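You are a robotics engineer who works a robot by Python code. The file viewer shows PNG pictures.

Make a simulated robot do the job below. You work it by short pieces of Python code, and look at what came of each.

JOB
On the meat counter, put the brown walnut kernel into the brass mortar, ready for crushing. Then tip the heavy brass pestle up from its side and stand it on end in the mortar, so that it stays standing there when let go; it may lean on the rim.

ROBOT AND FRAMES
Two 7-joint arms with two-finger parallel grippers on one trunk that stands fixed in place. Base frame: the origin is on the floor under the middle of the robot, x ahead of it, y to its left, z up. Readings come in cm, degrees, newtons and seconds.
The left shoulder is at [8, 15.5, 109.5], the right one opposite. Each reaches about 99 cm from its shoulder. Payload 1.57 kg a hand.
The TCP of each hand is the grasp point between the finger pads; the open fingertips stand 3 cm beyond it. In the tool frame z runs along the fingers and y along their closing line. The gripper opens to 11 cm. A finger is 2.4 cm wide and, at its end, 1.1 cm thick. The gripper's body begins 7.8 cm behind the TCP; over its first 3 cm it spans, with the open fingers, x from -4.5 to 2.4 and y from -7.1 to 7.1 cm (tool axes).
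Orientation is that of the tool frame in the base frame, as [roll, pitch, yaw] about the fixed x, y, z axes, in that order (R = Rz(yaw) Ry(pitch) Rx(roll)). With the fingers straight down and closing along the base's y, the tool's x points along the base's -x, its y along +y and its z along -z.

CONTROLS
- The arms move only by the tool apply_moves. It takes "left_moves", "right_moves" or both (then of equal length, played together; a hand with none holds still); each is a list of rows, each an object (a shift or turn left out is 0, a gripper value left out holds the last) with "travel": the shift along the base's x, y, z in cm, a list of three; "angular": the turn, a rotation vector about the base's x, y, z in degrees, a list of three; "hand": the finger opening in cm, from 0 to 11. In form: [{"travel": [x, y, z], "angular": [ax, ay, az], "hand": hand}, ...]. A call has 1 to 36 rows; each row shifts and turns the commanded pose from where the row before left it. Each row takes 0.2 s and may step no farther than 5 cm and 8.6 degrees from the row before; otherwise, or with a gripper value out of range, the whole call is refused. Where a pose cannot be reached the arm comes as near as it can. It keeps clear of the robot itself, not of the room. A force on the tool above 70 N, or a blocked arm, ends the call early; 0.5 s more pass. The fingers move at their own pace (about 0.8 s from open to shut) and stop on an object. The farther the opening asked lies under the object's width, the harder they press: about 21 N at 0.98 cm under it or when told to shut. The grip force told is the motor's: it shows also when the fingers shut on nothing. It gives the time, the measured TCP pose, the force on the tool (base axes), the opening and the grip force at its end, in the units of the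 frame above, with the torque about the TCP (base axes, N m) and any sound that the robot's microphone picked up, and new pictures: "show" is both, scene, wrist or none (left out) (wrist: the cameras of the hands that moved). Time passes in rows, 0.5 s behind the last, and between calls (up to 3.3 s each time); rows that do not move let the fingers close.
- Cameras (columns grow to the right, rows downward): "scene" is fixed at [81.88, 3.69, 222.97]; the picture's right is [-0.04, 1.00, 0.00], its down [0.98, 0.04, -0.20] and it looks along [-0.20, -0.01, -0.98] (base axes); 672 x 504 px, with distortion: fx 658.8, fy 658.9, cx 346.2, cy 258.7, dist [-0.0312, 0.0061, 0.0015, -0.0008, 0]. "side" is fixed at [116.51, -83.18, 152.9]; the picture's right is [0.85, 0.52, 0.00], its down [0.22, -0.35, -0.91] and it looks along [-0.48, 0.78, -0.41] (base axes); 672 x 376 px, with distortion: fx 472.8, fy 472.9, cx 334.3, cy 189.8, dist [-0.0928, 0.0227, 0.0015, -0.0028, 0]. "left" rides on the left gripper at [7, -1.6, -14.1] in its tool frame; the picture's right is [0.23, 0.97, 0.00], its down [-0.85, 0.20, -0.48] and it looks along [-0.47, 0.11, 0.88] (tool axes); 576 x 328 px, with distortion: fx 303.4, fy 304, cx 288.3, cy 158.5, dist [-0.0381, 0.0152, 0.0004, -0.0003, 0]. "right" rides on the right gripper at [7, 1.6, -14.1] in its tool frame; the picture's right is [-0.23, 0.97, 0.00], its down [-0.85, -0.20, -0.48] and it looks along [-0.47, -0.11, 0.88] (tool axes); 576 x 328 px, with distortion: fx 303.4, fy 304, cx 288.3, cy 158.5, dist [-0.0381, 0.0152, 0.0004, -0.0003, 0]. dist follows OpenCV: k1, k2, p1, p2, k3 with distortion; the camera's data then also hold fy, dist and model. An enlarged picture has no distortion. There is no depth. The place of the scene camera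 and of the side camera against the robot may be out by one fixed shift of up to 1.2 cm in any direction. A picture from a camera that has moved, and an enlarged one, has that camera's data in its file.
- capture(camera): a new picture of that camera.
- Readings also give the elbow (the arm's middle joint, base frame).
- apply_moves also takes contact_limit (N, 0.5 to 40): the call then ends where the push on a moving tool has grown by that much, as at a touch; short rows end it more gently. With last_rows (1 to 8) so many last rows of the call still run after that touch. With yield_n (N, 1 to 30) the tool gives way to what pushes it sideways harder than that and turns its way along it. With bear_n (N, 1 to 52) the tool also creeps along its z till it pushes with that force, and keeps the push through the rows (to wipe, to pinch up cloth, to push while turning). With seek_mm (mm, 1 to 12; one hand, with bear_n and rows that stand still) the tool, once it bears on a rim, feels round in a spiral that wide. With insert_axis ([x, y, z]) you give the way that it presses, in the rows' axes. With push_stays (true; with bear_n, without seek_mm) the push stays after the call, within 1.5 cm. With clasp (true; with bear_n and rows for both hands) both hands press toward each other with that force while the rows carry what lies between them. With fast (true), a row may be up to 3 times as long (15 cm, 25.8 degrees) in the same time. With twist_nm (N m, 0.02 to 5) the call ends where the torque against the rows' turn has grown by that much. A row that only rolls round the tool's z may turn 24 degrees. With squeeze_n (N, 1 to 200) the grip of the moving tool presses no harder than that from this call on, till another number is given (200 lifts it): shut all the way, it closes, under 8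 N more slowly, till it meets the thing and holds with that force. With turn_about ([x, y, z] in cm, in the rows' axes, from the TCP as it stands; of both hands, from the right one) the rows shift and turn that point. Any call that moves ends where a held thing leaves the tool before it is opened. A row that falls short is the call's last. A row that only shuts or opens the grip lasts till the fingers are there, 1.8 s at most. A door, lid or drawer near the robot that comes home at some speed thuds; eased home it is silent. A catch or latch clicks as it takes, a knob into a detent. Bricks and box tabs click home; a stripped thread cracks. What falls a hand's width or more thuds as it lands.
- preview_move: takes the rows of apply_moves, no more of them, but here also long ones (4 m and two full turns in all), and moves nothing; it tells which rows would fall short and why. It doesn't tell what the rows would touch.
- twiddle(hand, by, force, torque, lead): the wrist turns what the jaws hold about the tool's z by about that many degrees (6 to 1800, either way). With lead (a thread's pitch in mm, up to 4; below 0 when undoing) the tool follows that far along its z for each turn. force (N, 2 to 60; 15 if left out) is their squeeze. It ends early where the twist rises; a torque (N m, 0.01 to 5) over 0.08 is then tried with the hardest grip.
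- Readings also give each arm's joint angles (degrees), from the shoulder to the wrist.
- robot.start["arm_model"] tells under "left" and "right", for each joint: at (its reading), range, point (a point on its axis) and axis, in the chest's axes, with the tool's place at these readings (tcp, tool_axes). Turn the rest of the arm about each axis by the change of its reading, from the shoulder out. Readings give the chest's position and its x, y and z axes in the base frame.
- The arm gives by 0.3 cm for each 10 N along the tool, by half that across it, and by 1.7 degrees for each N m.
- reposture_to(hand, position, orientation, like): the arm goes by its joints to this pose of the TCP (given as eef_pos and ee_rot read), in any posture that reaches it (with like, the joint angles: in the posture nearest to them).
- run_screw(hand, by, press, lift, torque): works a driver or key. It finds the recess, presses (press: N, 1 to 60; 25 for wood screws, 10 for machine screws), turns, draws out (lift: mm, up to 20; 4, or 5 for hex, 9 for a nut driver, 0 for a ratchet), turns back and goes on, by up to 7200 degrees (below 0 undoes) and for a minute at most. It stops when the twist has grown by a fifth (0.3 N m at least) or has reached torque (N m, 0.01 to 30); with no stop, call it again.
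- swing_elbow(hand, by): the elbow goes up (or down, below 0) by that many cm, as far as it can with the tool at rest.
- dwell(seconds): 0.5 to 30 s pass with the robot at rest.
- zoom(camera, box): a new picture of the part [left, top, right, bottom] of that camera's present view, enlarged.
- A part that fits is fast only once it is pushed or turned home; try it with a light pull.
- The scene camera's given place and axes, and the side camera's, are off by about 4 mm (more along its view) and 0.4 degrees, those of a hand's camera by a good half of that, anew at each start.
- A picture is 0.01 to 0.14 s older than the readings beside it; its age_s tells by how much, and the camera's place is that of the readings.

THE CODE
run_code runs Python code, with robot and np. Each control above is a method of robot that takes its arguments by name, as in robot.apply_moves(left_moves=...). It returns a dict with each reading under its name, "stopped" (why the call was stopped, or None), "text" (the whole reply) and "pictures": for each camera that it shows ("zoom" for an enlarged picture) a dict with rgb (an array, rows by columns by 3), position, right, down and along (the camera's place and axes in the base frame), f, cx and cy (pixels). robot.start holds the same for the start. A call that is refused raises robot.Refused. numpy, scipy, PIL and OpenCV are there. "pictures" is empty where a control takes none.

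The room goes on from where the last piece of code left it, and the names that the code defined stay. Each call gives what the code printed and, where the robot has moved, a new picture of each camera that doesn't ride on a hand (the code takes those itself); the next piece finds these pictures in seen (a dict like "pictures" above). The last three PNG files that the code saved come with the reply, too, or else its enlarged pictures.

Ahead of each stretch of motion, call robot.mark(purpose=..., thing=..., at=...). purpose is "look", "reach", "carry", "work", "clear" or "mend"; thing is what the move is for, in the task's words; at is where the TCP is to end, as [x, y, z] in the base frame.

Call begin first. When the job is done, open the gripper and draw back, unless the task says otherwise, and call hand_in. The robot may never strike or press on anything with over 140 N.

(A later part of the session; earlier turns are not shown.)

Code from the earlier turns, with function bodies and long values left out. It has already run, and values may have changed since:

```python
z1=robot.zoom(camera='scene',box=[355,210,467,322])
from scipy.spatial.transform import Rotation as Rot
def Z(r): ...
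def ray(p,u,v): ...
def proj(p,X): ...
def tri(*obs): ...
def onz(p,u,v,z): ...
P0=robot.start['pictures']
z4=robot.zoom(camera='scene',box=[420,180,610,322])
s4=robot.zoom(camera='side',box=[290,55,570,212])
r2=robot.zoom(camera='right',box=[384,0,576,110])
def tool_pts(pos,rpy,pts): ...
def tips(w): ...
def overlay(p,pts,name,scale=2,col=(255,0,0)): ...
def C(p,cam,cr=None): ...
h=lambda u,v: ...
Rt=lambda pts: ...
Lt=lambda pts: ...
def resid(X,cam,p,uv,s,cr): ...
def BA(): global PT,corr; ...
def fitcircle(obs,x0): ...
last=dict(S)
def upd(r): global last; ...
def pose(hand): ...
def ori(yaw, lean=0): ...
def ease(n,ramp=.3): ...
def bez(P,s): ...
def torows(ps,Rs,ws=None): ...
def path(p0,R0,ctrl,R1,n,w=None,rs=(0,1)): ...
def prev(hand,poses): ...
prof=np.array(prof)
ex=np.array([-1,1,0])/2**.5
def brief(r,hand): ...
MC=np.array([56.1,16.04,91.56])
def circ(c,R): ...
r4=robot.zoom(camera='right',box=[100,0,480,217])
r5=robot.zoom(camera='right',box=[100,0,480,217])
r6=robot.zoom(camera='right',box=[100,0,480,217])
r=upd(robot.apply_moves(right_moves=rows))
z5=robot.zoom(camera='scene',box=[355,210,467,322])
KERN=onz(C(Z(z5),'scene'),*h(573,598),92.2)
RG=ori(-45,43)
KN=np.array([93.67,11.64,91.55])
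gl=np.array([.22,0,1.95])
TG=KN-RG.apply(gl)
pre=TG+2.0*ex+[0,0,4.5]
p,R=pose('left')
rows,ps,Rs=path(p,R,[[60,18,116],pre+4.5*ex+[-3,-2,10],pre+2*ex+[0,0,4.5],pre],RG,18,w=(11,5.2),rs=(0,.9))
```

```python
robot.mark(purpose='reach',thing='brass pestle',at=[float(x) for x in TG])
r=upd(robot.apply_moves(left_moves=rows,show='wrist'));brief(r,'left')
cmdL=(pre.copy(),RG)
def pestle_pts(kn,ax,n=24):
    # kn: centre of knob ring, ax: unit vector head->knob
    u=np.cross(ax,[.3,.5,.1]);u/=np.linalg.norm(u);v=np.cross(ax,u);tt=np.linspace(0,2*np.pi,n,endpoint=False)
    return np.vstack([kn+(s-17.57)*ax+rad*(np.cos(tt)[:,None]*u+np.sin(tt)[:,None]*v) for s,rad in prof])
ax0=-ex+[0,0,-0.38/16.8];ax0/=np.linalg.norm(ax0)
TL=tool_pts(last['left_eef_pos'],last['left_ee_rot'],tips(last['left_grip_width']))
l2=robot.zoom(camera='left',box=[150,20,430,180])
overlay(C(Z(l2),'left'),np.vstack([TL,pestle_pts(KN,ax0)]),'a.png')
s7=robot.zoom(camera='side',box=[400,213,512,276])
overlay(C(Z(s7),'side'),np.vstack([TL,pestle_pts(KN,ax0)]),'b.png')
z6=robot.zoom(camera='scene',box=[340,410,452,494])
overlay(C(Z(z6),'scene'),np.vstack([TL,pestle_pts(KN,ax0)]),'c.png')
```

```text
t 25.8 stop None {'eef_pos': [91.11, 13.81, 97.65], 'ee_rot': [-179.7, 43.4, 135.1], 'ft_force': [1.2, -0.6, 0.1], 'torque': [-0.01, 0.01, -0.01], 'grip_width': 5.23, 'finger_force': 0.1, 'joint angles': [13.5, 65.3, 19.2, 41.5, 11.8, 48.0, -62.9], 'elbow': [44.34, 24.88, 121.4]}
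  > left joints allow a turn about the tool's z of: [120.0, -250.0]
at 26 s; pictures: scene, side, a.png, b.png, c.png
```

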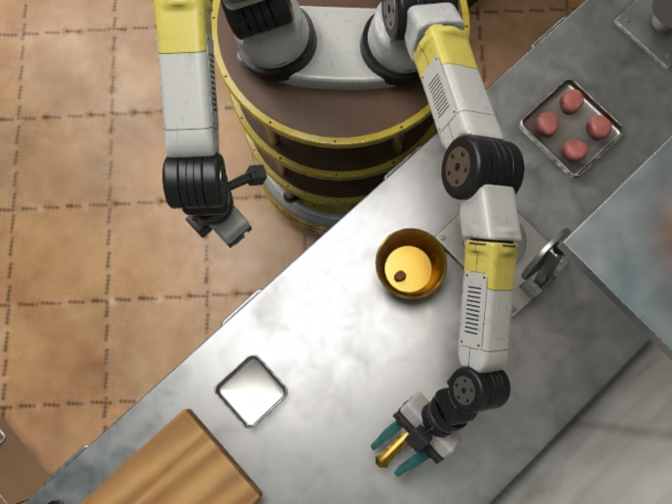

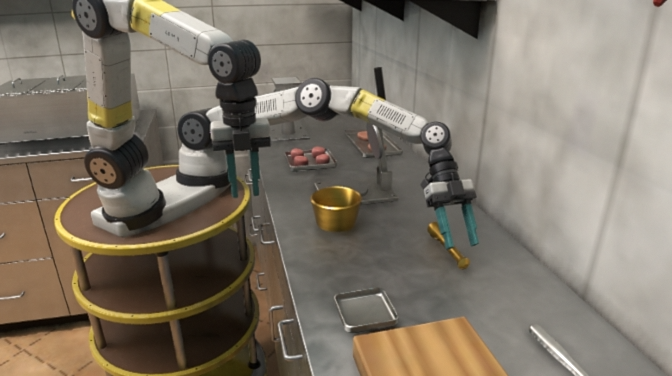

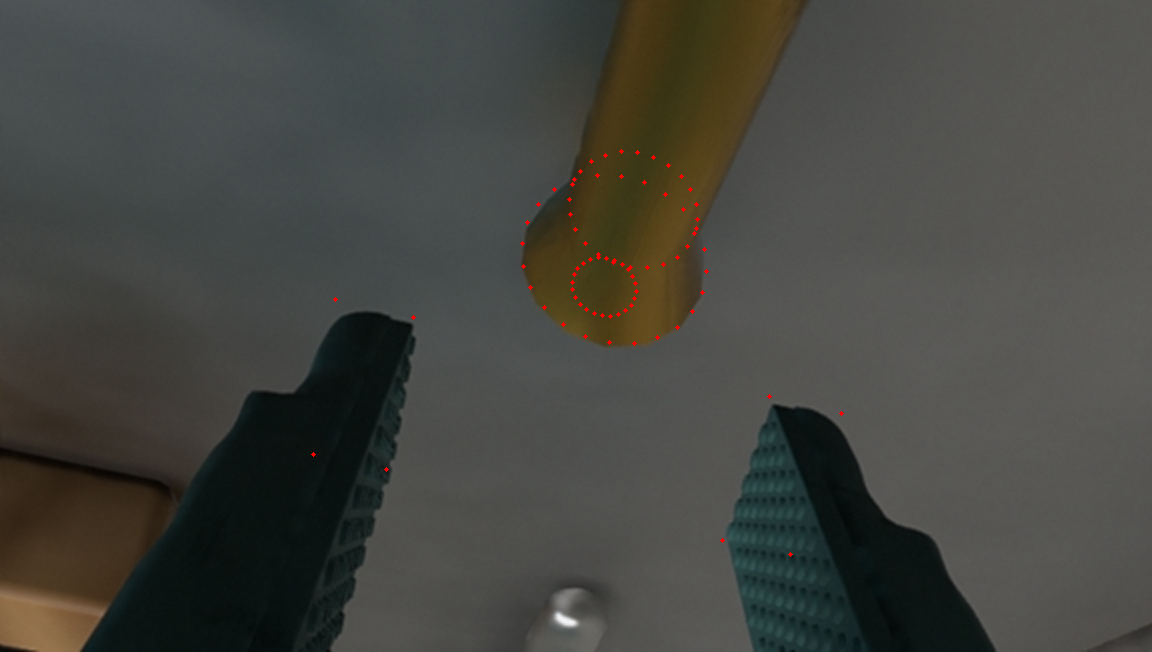

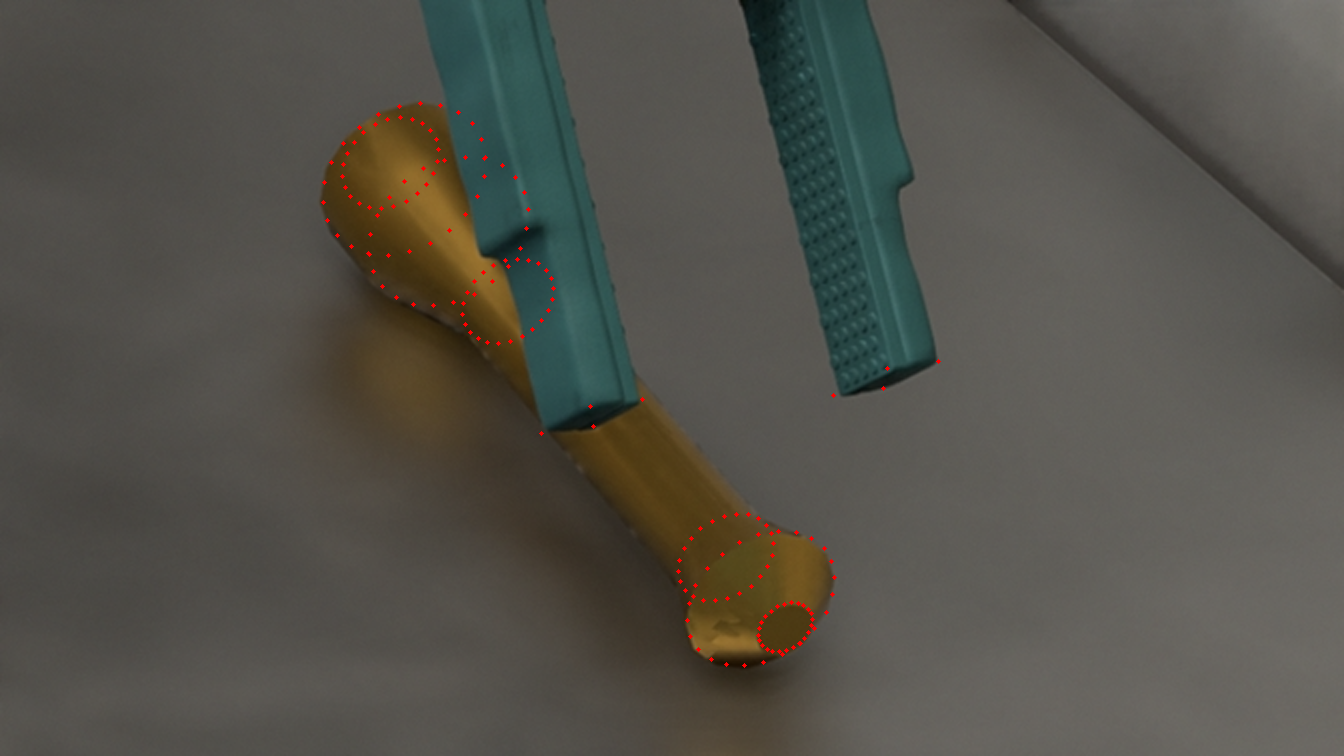

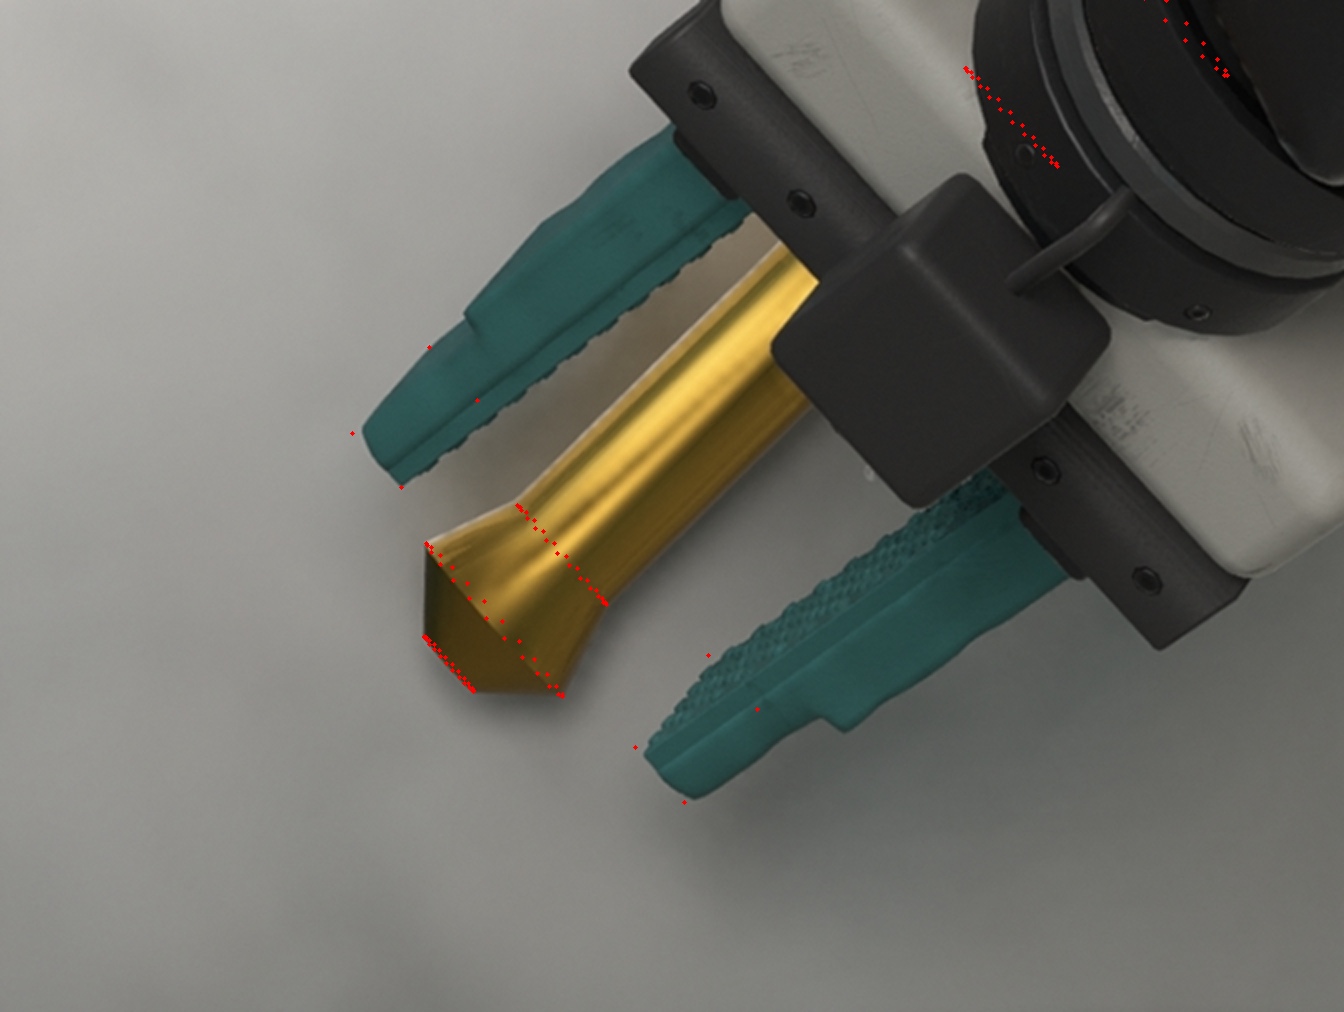

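```python
def camR(p): 
    U,_,Vt=np.linalg.svd(np.array([p['right'],p['down'],p['along']]).T);return Rot.from_matrix(U@Vt)
p,R=pose('left');pc=r['pictures']['left']
cam_t=R.inv().apply(pc['position']-p);cam_R=R.inv()*camR(pc)
def pose_from_cam(pc):
    R=camR(pc)*cam_R.inv();return pc['position']-R.apply(cam_t),R
p,R=pose_from_cam(Z(l2));print('now',p,R.as_euler('xyz',degrees=True),cam_t)
TG=KN-R.apply(gl);print(TG)
s=np.concatenate([[0],np.cumsum([.5]*8+[.4,.3,.2,.15,.1])]);s/=s[-1]
ps=bez([p,TG+[0,0,2],TG],s)
rows=torows(ps,[R]*len(ps))
r=upd(robot.apply_moves(left_moves=rows,contact_limit=4,show='wrist'));brief(r,'left')
l3=robot.zoom(camera='left',box=[180,50,400,175])
p,R=pose_from_cam(Z(l3));print('now',p,R.as_euler('xyz',degrees=True),'knob in tool',R.inv().apply(KN-p))
TL=p+R.apply(tips(last['left_grip_width']));print(TL[:,2].min())
overlay(C(Z(l3),'left'),np.vstack([TL,pestle_pts(KN,ax0)]),'a.png')
s7=robot.zoom(camera='side',box=[400,218,512,281])
overlay(C(Z(s7),'side'),np.vstack([TL,pestle_pts(KN,ax0)]),'b.png')
z6=robot.zoom(camera='scene',box=[340,410,452,494])
overlay(C(Z(z6),'scene'),np.vstack([TL,pestle_pts(KN,ax0)]),'c.png')
```

```text
now [91.11 13.81 97.65] [-179.7   43.4  135.1] [  6.83  -1.72 -13.92]
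[92.84 12.48 93.12]
t 28.8 stop None {'eef_pos': [92.98, 12.6, 93.25], 'ee_rot': [-179.6, 43.3, 135.2], 'ft_force': [-0.8, 0.3, -0.2], 'torque': [0.02, 0.01, 0.03], 'grip_width': 5.23, 'finger_force': 0.1, 'joint angles': [11.2, 73.8, 18.6, 30.8, 11.2, 50.0, -62.8], 'elbow': [46.82, 22.79, 115.92]}
  > left joints allow a turn about the tool's z of: [120.0, -240.0]
now [92.99 12.69 93.4 ] [-179.6    43.37  135.32] knob in tool [ 0.38 -0.25  2.19]
90.37516475162482
at 29 s; pictures: scene, side, a.png, b.png, c.png
```

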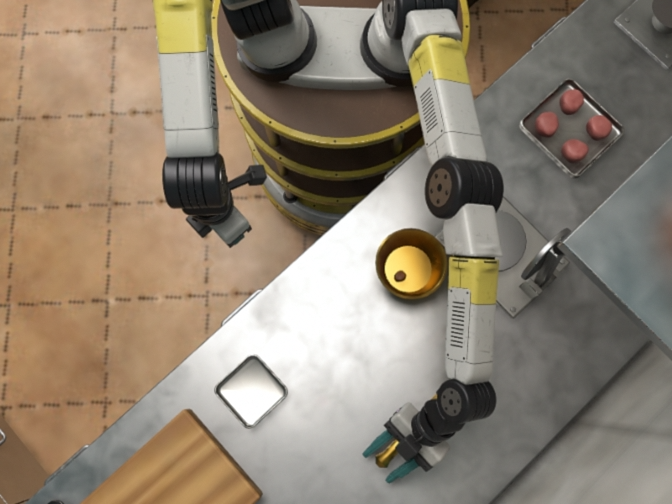

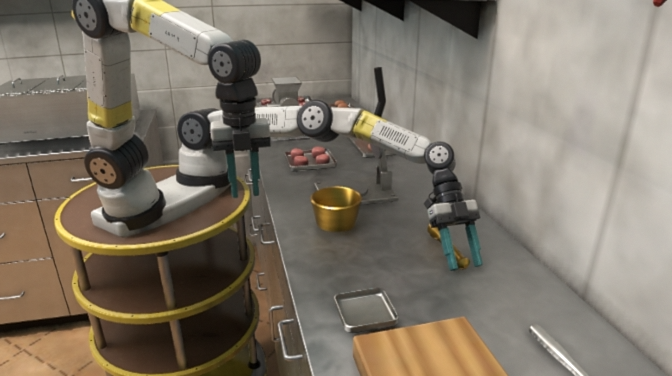

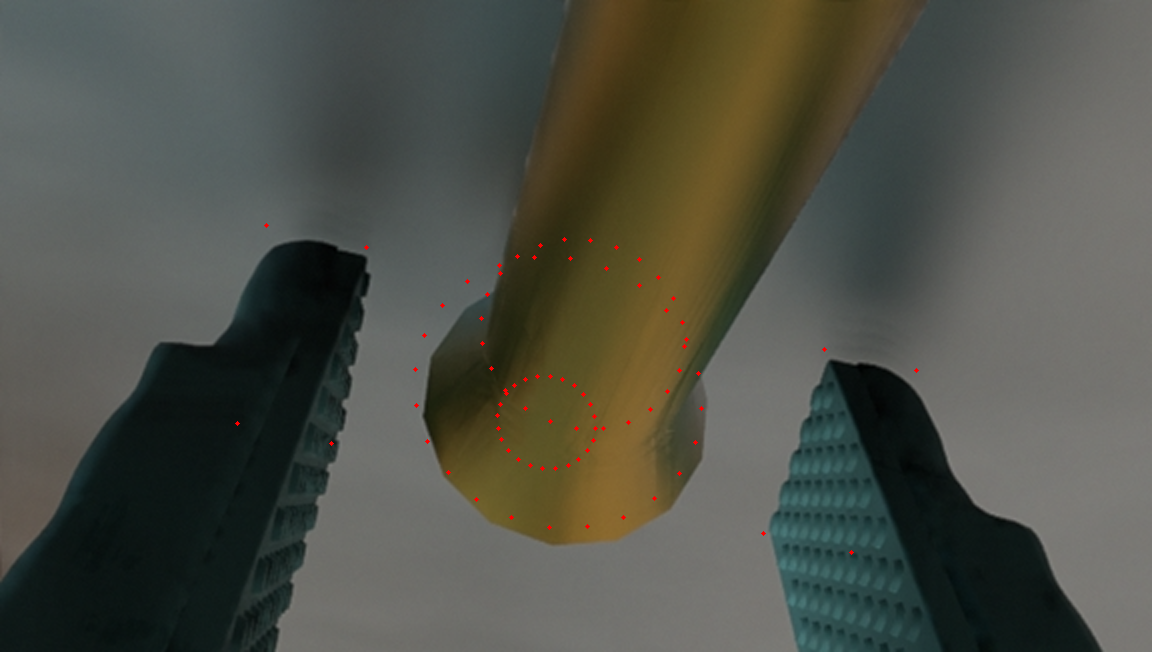

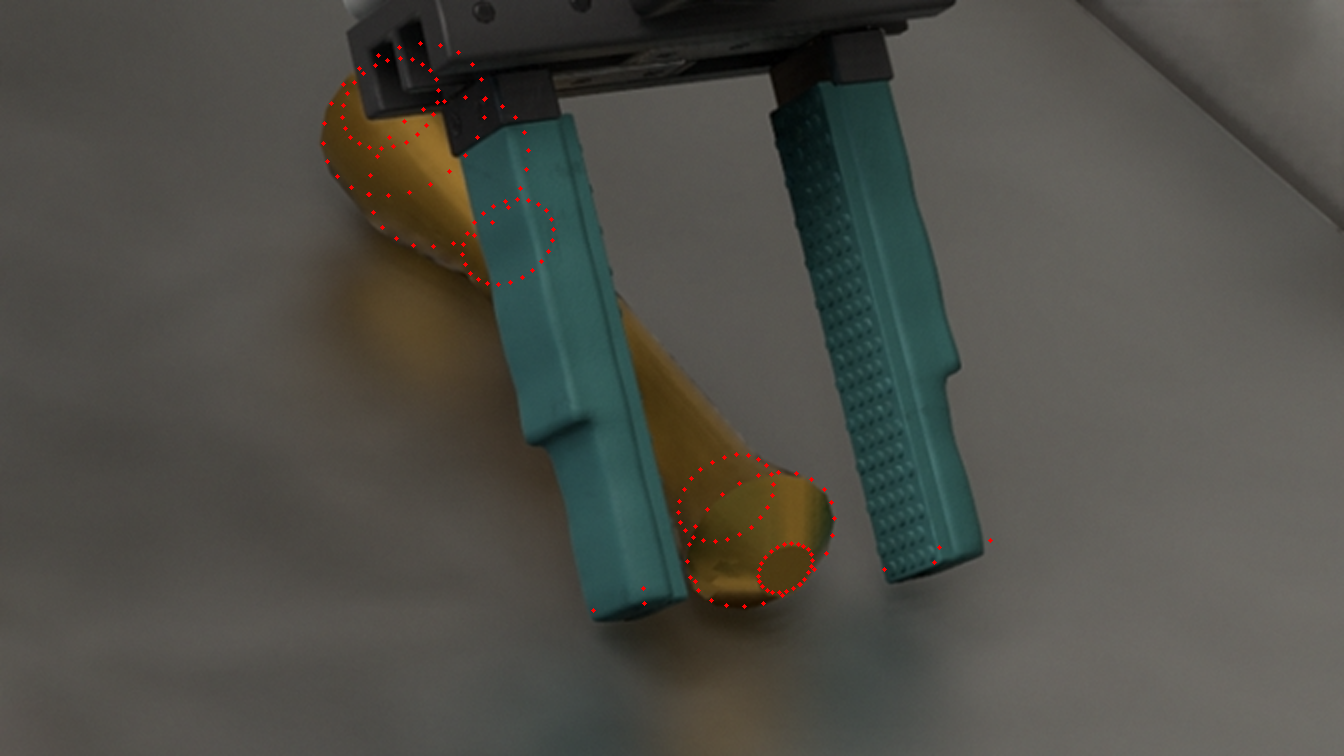

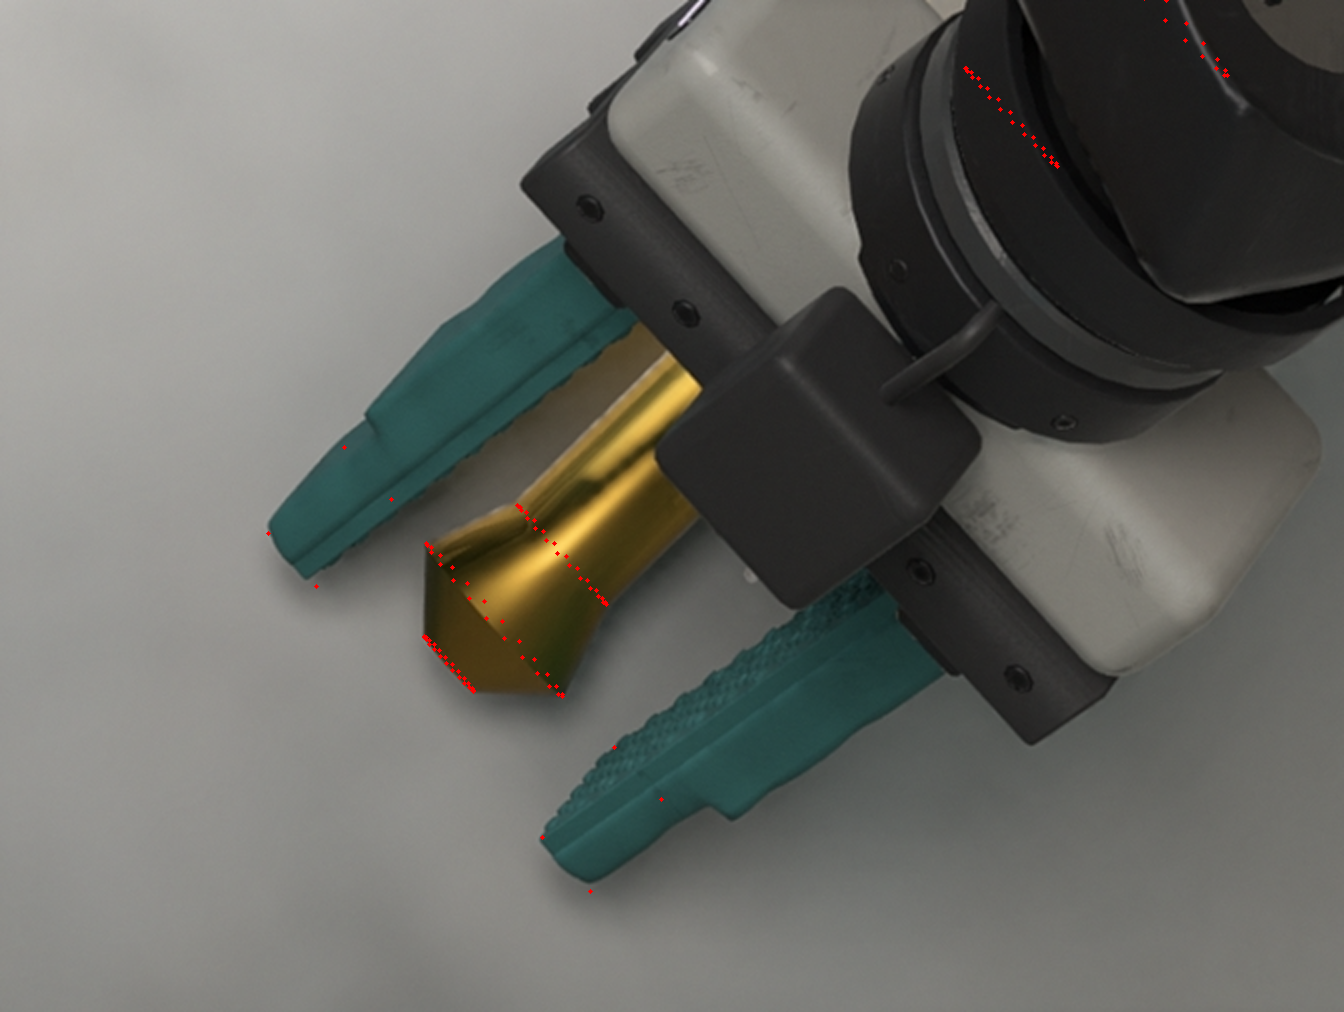

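```python
rows=[{'travel':[-.08,-.08,-.1],'hand':4.0},{'hand':0},{'travel':[0,0,0]},{'travel':[0,0,0]}]
r=upd(robot.apply_moves(left_moves=rows,squeeze_n=200));brief(r,'left')
l4=robot.zoom(camera='left',box=[180,50,400,175])
def toolcam(pc):
    # camera data of a left-hand picture, in the tool frame
    q=dict(pc);q['position']=np.array([7,-1.6,-14.1]);M=cam_R.as_matrix();q['right'],q['down'],q['along']=M.T
    return C(q,'left')
p,R=pose('left')
print('knob in tool',R.inv().apply(KN-p))
overlay(toolcam(Z(l4)),np.vstack([tips(last['left_grip_width']),pestle_pts(gl,R.inv().apply(ax0))]),'a.png')
s7=robot.zoom(camera='side',box=[400,218,512,281])
overlay(C(Z(s7),'side'),np.vstack([pestle_pts(KN,ax0)]),'b.png')
z6=robot.zoom(camera='scene',box=[340,410,452,494])
overlay(C(Z(z6),'scene'),np.vstack([pestle_pts(KN,ax0)]),'c.png')
```

```text
t 30.1 stop None {'eef_pos': [92.97, 12.29, 93.09], 'ee_rot': [-179.8, 42.7, 134.9], 'ft_force': [-0.4, 1.6, 1.1], 'mean force': [-0.31, 0.72, 0.11], 'torque': [-0.08, 0.04, 0.06], 'grip_width': 3.08, 'finger_force': 21.1, 'joint angles': [10.9, 73.7, 18.3, 31.1, 10.9, 50.0, -62.5], 'elbow': [46.18, 23.0, 115.9]}
  > left joints allow a turn about the tool's z of: [120.0, -240.0]
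knob in tool [0.34 0.04 1.78]
at 30 s; pictures: scene, side, a.png, b.png, c.png
```

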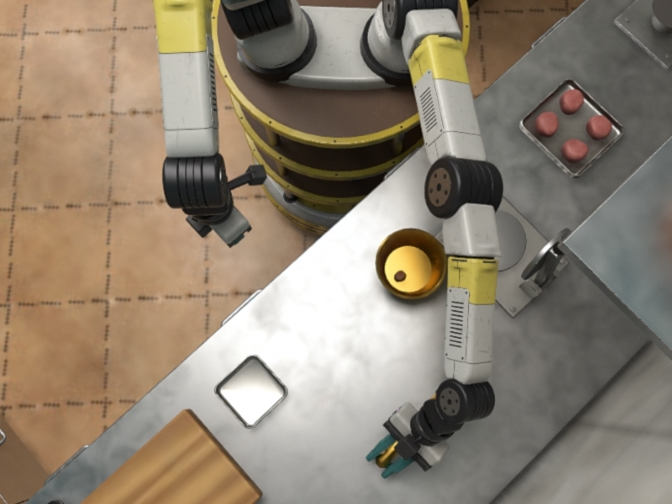

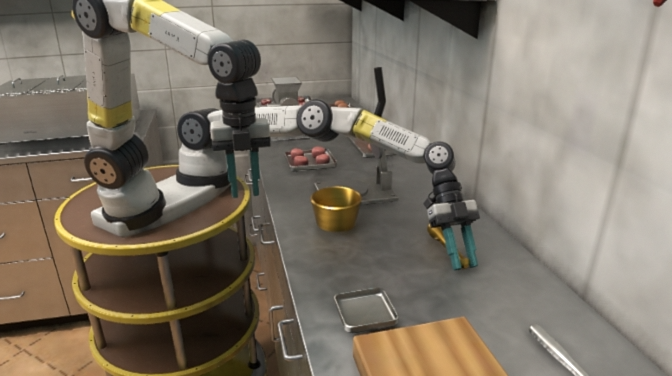

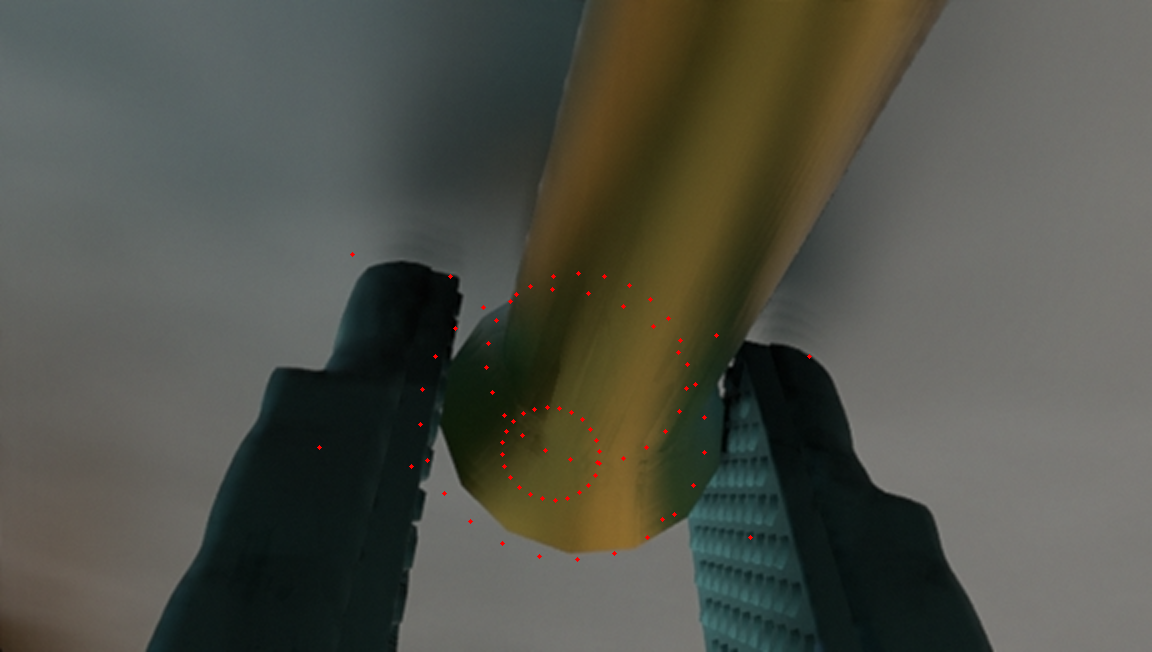

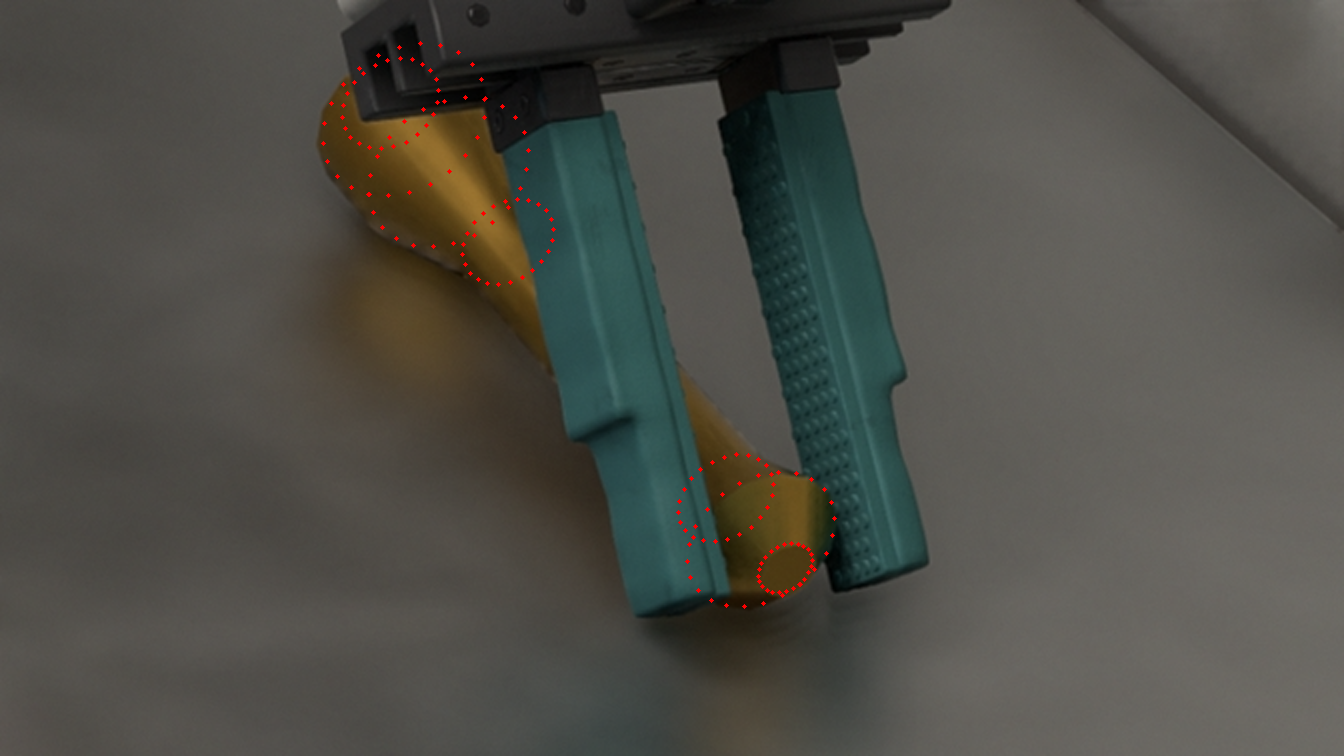

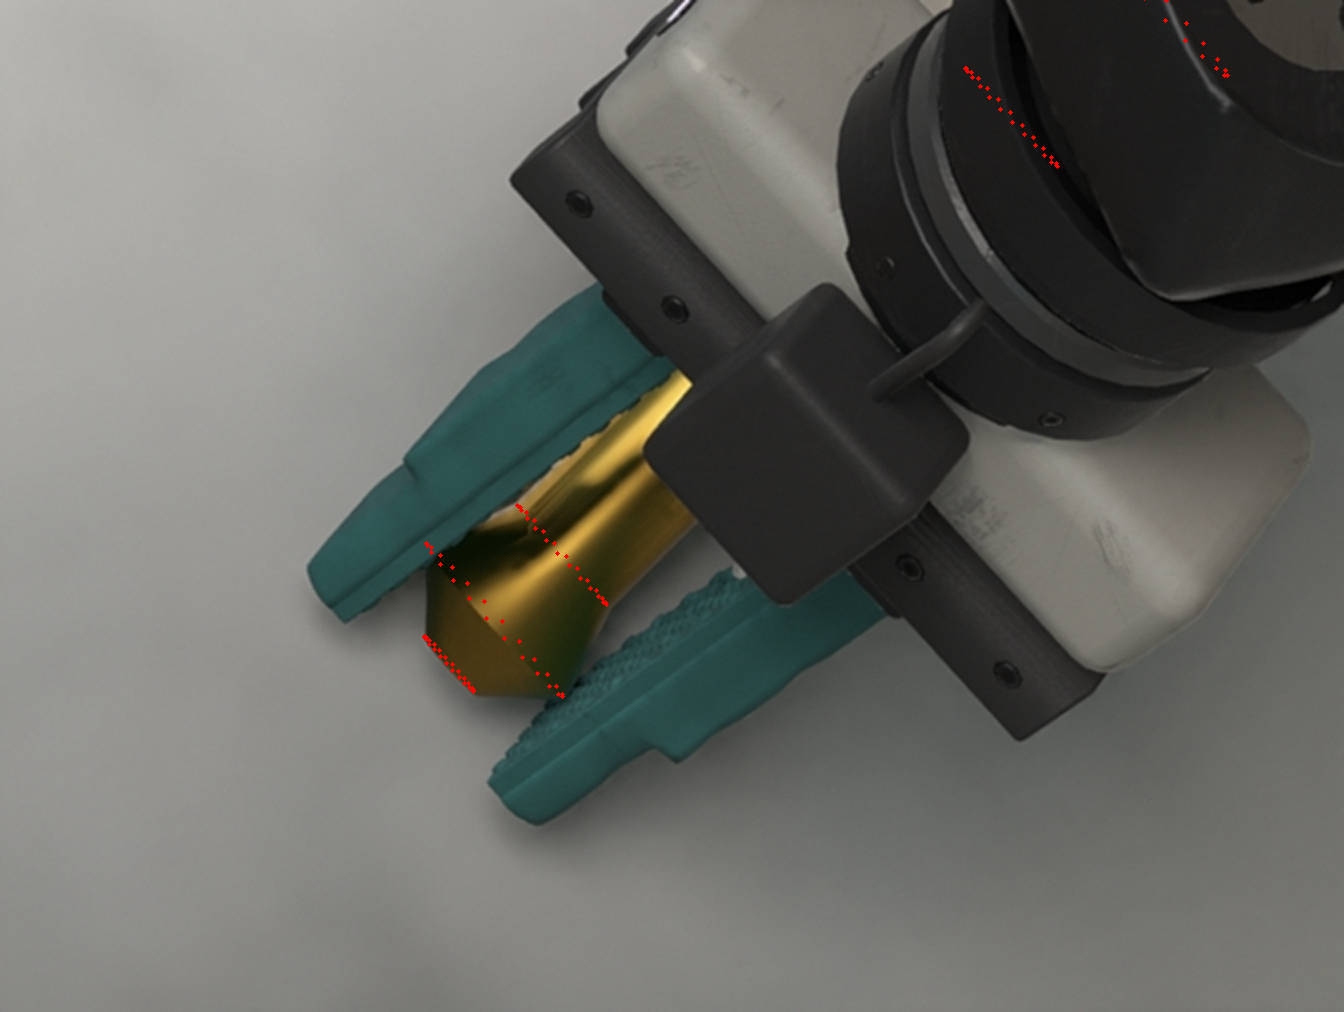

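```python
def arc(th):
    a=np.radians(th);c,s_=np.cos(a),np.sin(a)
    if th<=46.5: return np.array([16.82*c-1.96*s_,16.82*s_+1.96*c])
    return np.array([-1.089+17.57*c-1.17*s_,17.57*s_+1.17*c])
PIV=KN+ex*arc(-1.3)[0]-[0,0,arc(-1.3)[1]];print(PIV)
def tip_pose(th,yaw,lean=43):
    u,z=arc(th);d=np.array([np.cos(np.radians(yaw)),np.sin(np.radians(yaw)),0]);R=ori(yaw,lean)
    return PIV+u*d+[0,0,z]-R.apply(gl),R
robot.mark(purpose='work',thing='brass pestle',at=[float(x) for x in tip_pose(90,-15)[0]])
s=ease(10);L=[tip_pose(-1.3+36.3*x,-45) for x in s]
rows=torows([a for a,b in L],[b for a,b in L])
r=upd(robot.apply_moves(left_moves=rows));brief(r,'left')
def axis(th,yaw):
    a,b=np.radians([th,yaw]);return np.array([np.cos(a)*np.cos(b),np.cos(a)*np.sin(b),np.sin(a)])
p,R=pose('left');kn=p+R.apply(gl);ax=axis(35,-45)
print('want',L[-1][0])
l5=robot.zoom(camera='left',box=[180,50,400,175])
overlay(toolcam(Z(l5)),np.vstack([tips(last['left_grip_width']),pestle_pts(gl,R.inv().apply(ax))]),'a.png')
def zoom_at(cam,X,w):
    u,v=proj(C(P0[cam],cam),X)[0];hh=w*P0[cam]['rgb'].shape[0]/672
    H=P0[cam]['rgb'].shape[0];v=min(v,H-hh/2-1)
    return Z(robot.zoom(camera=cam,box=[int(u-w/2),int(v-hh/2),int(u+w/2),int(v+hh/2)]))
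s8=zoom_at('side',kn-8*ax,140);overlay(C(s8,'side'),pestle_pts(kn,ax),'b.png')
z7=zoom_at('scene',kn-3*ax,112);overlay(C(z7,'scene'),pestle_pts(kn,ax),'c.png')
```

```text
[81.75 23.56 89.97]
t 32.6 stop None {'eef_pos': [90.06, 15.18, 102.75], 'ee_rot': [-179.8, 42.9, 135.1], 'ft_force': [0.8, 0.4, -1.2], 'torque': [-0.02, -0.04, -0.01], 'grip_width': 3.08, 'finger_force': 21.1, 'joint angles': [14.4, 60.1, 19.0, 43.3, 11.5, 51.3, -61.3], 'elbow': [42.88, 25.85, 124.25]}
  > left joints allow a turn about the tool's z of: [120.0, -250.0]
want [ 89.87  15.44 102.8 ]
at 33 s; pictures: scene, side, a.png, b.png, c.png
```

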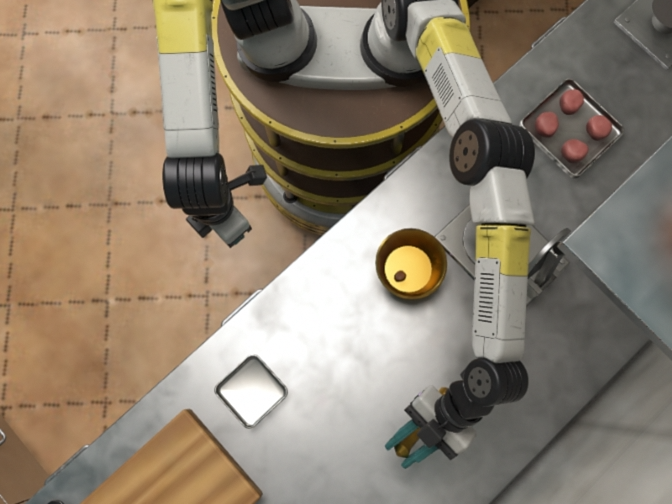

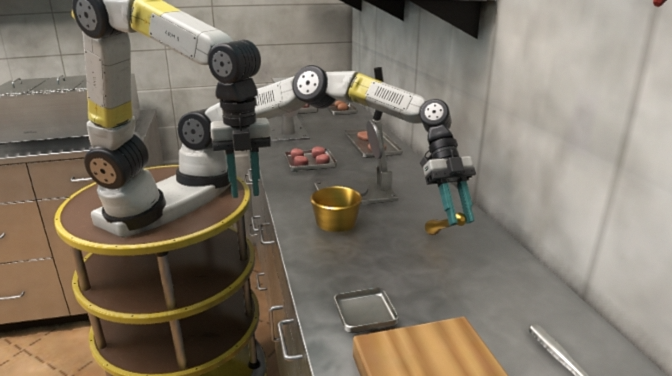

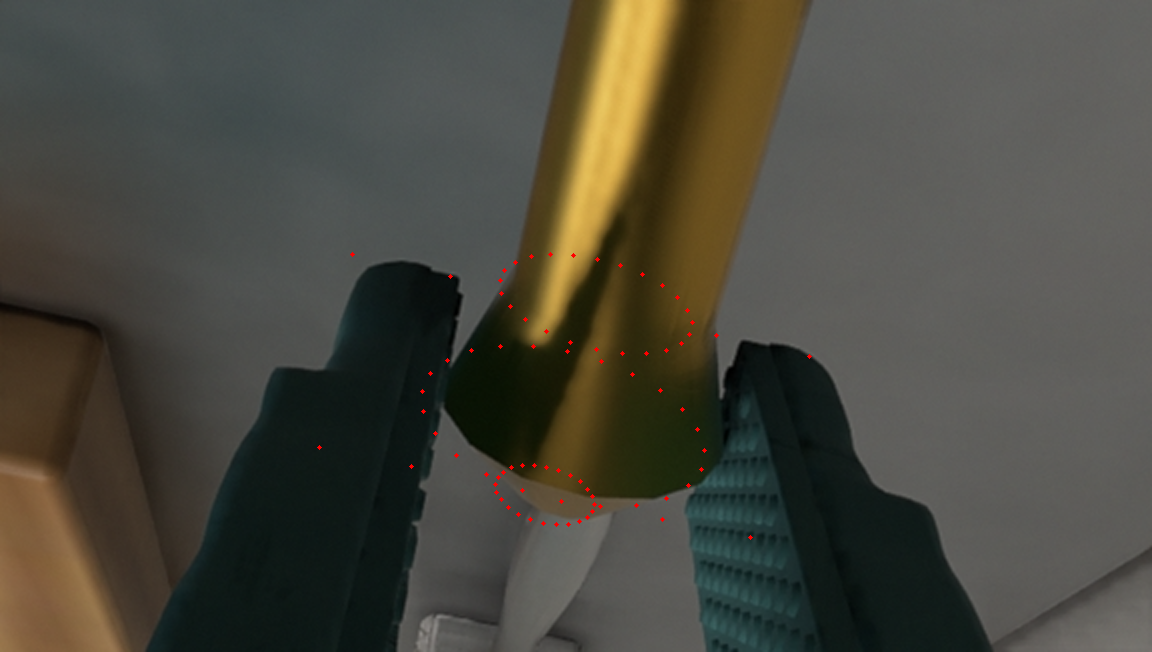

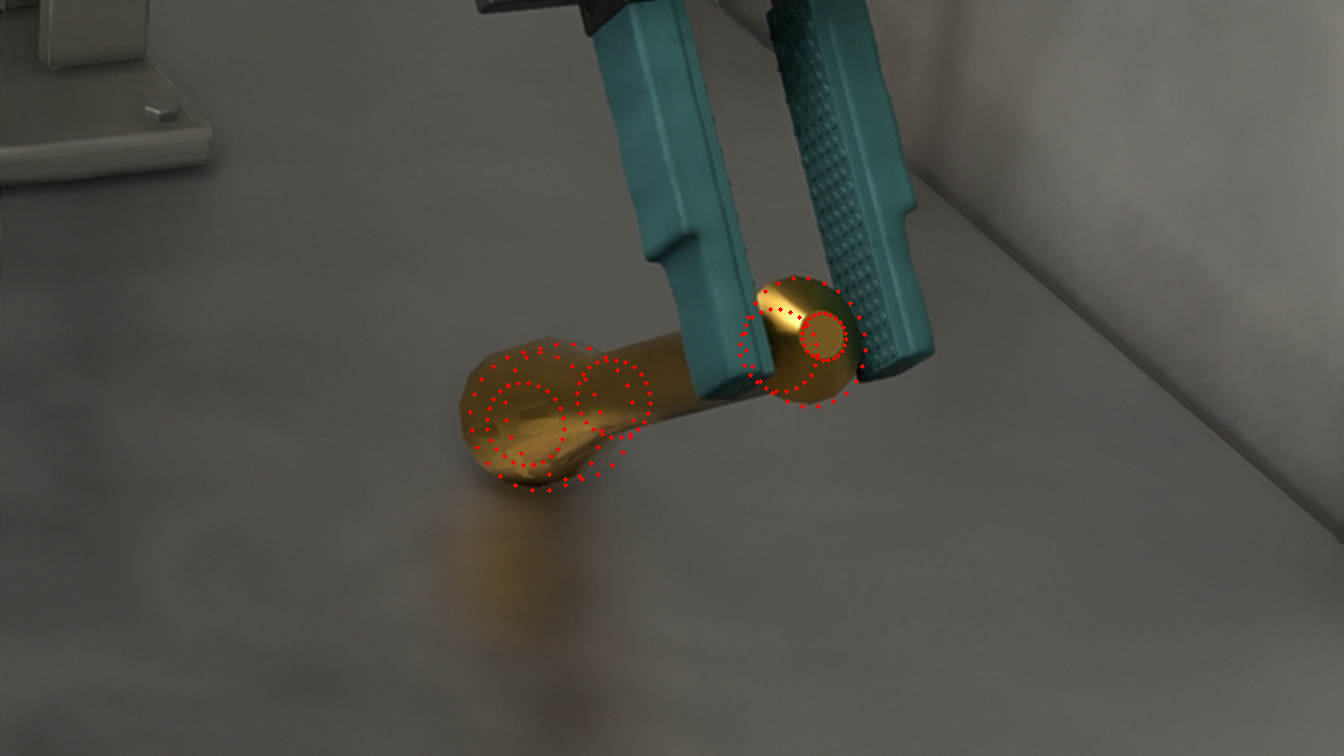

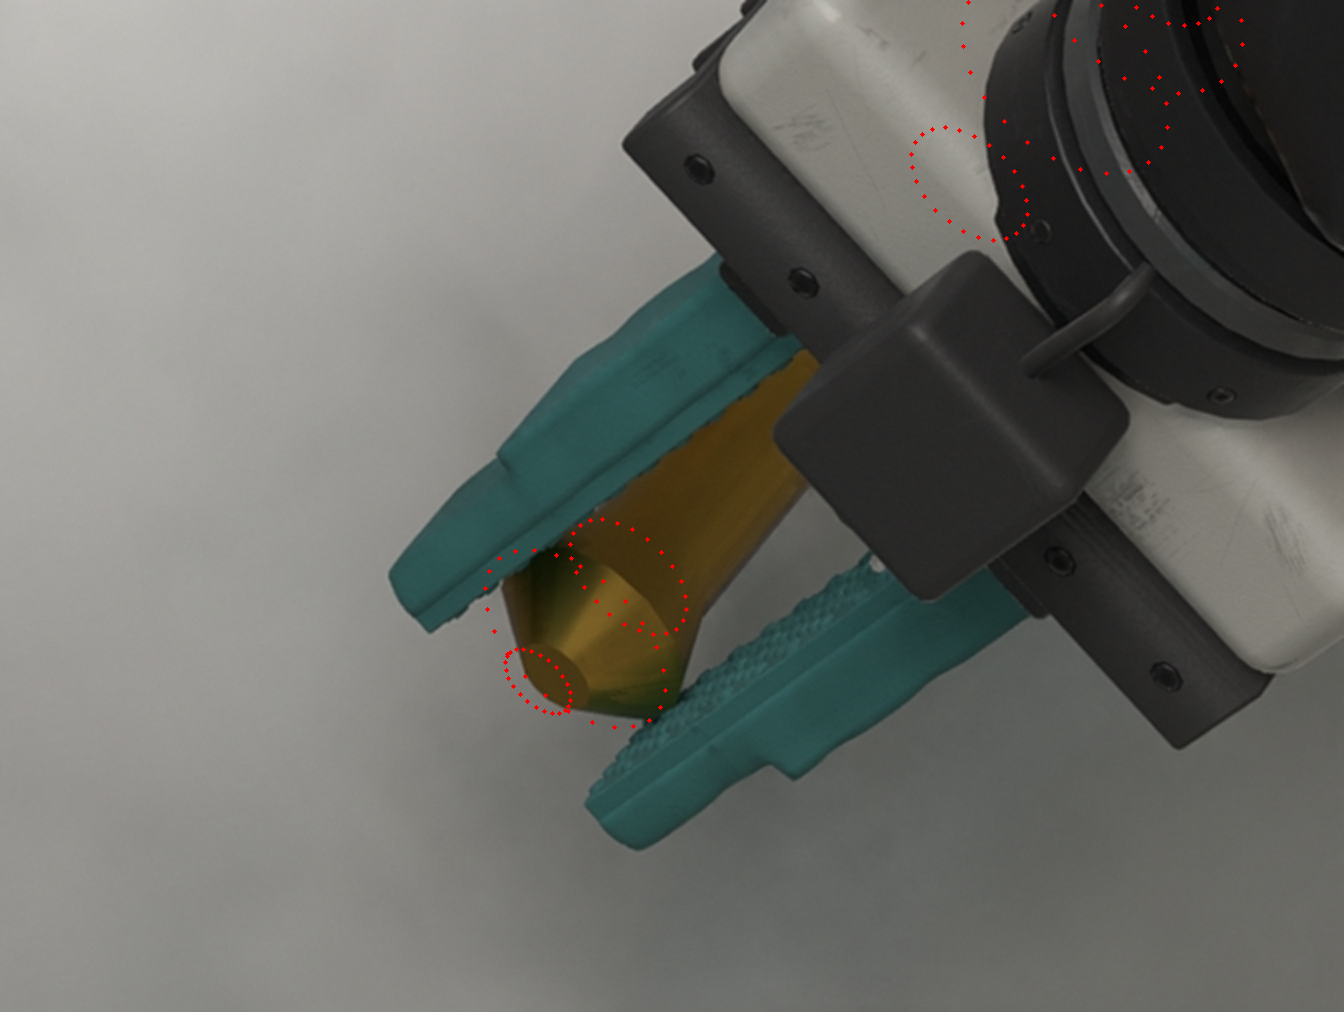

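```python
s=ease(13);L=[tip_pose(35+54.5*x,-45+30*x) for x in s]
rows=torows([a for a,b in L],[b for a,b in L])
print(robot.preview_move(left_moves=rows)['text'])
r=upd(robot.apply_moves(left_moves=rows));brief(r,'left')
cmdL=L[-1]
def look_pestle(ax=np.array([0,0,1.])):
    global lz,sz,cz,kn
    p,R=pose('left');kn=p+R.apply(gl);print('knob',kn)
    lz=Z(robot.zoom(camera='left',box=[150,0,450,171]))
    overlay(toolcam(lz),np.vstack([pestle_pts(gl+[0,.2,0],R.inv().apply(ax))]),'a.png')
    sz=zoom_at('side',kn-8*ax,170);overlay(C(sz,'side'),pestle_pts(kn,ax),'b.png')
    cz=zoom_at('scene',kn-8*ax,112);overlay(C(cz,'scene'),pestle_pts(kn,ax),'c.png')
print('want',L[-1][0]);look_pestle()
```

```text
every row is in reach
t 35.7 stop None {'eef_pos': [78.7, 24.39, 109.19], 'ee_rot': [180.0, 43.0, 164.9], 'ft_force': [0.6, 0.2, -1.4], 'torque': [0.03, -0.04, -0.02], 'grip_width': 3.08, 'finger_force': 20.9, 'joint angles': [17.4, 29.6, 9.7, 88.5, 14.9, 22.6, -41.0], 'elbow': [29.97, 26.68, 140.39]}
  > left joints allow a turn about the tool's z of: [190.0, -250.0]
want [ 78.59  24.41 109.13]
knob [ 79.83  24.09 107.61]
at 36 s; pictures: scene, side, a.png, b.png, c.png
```

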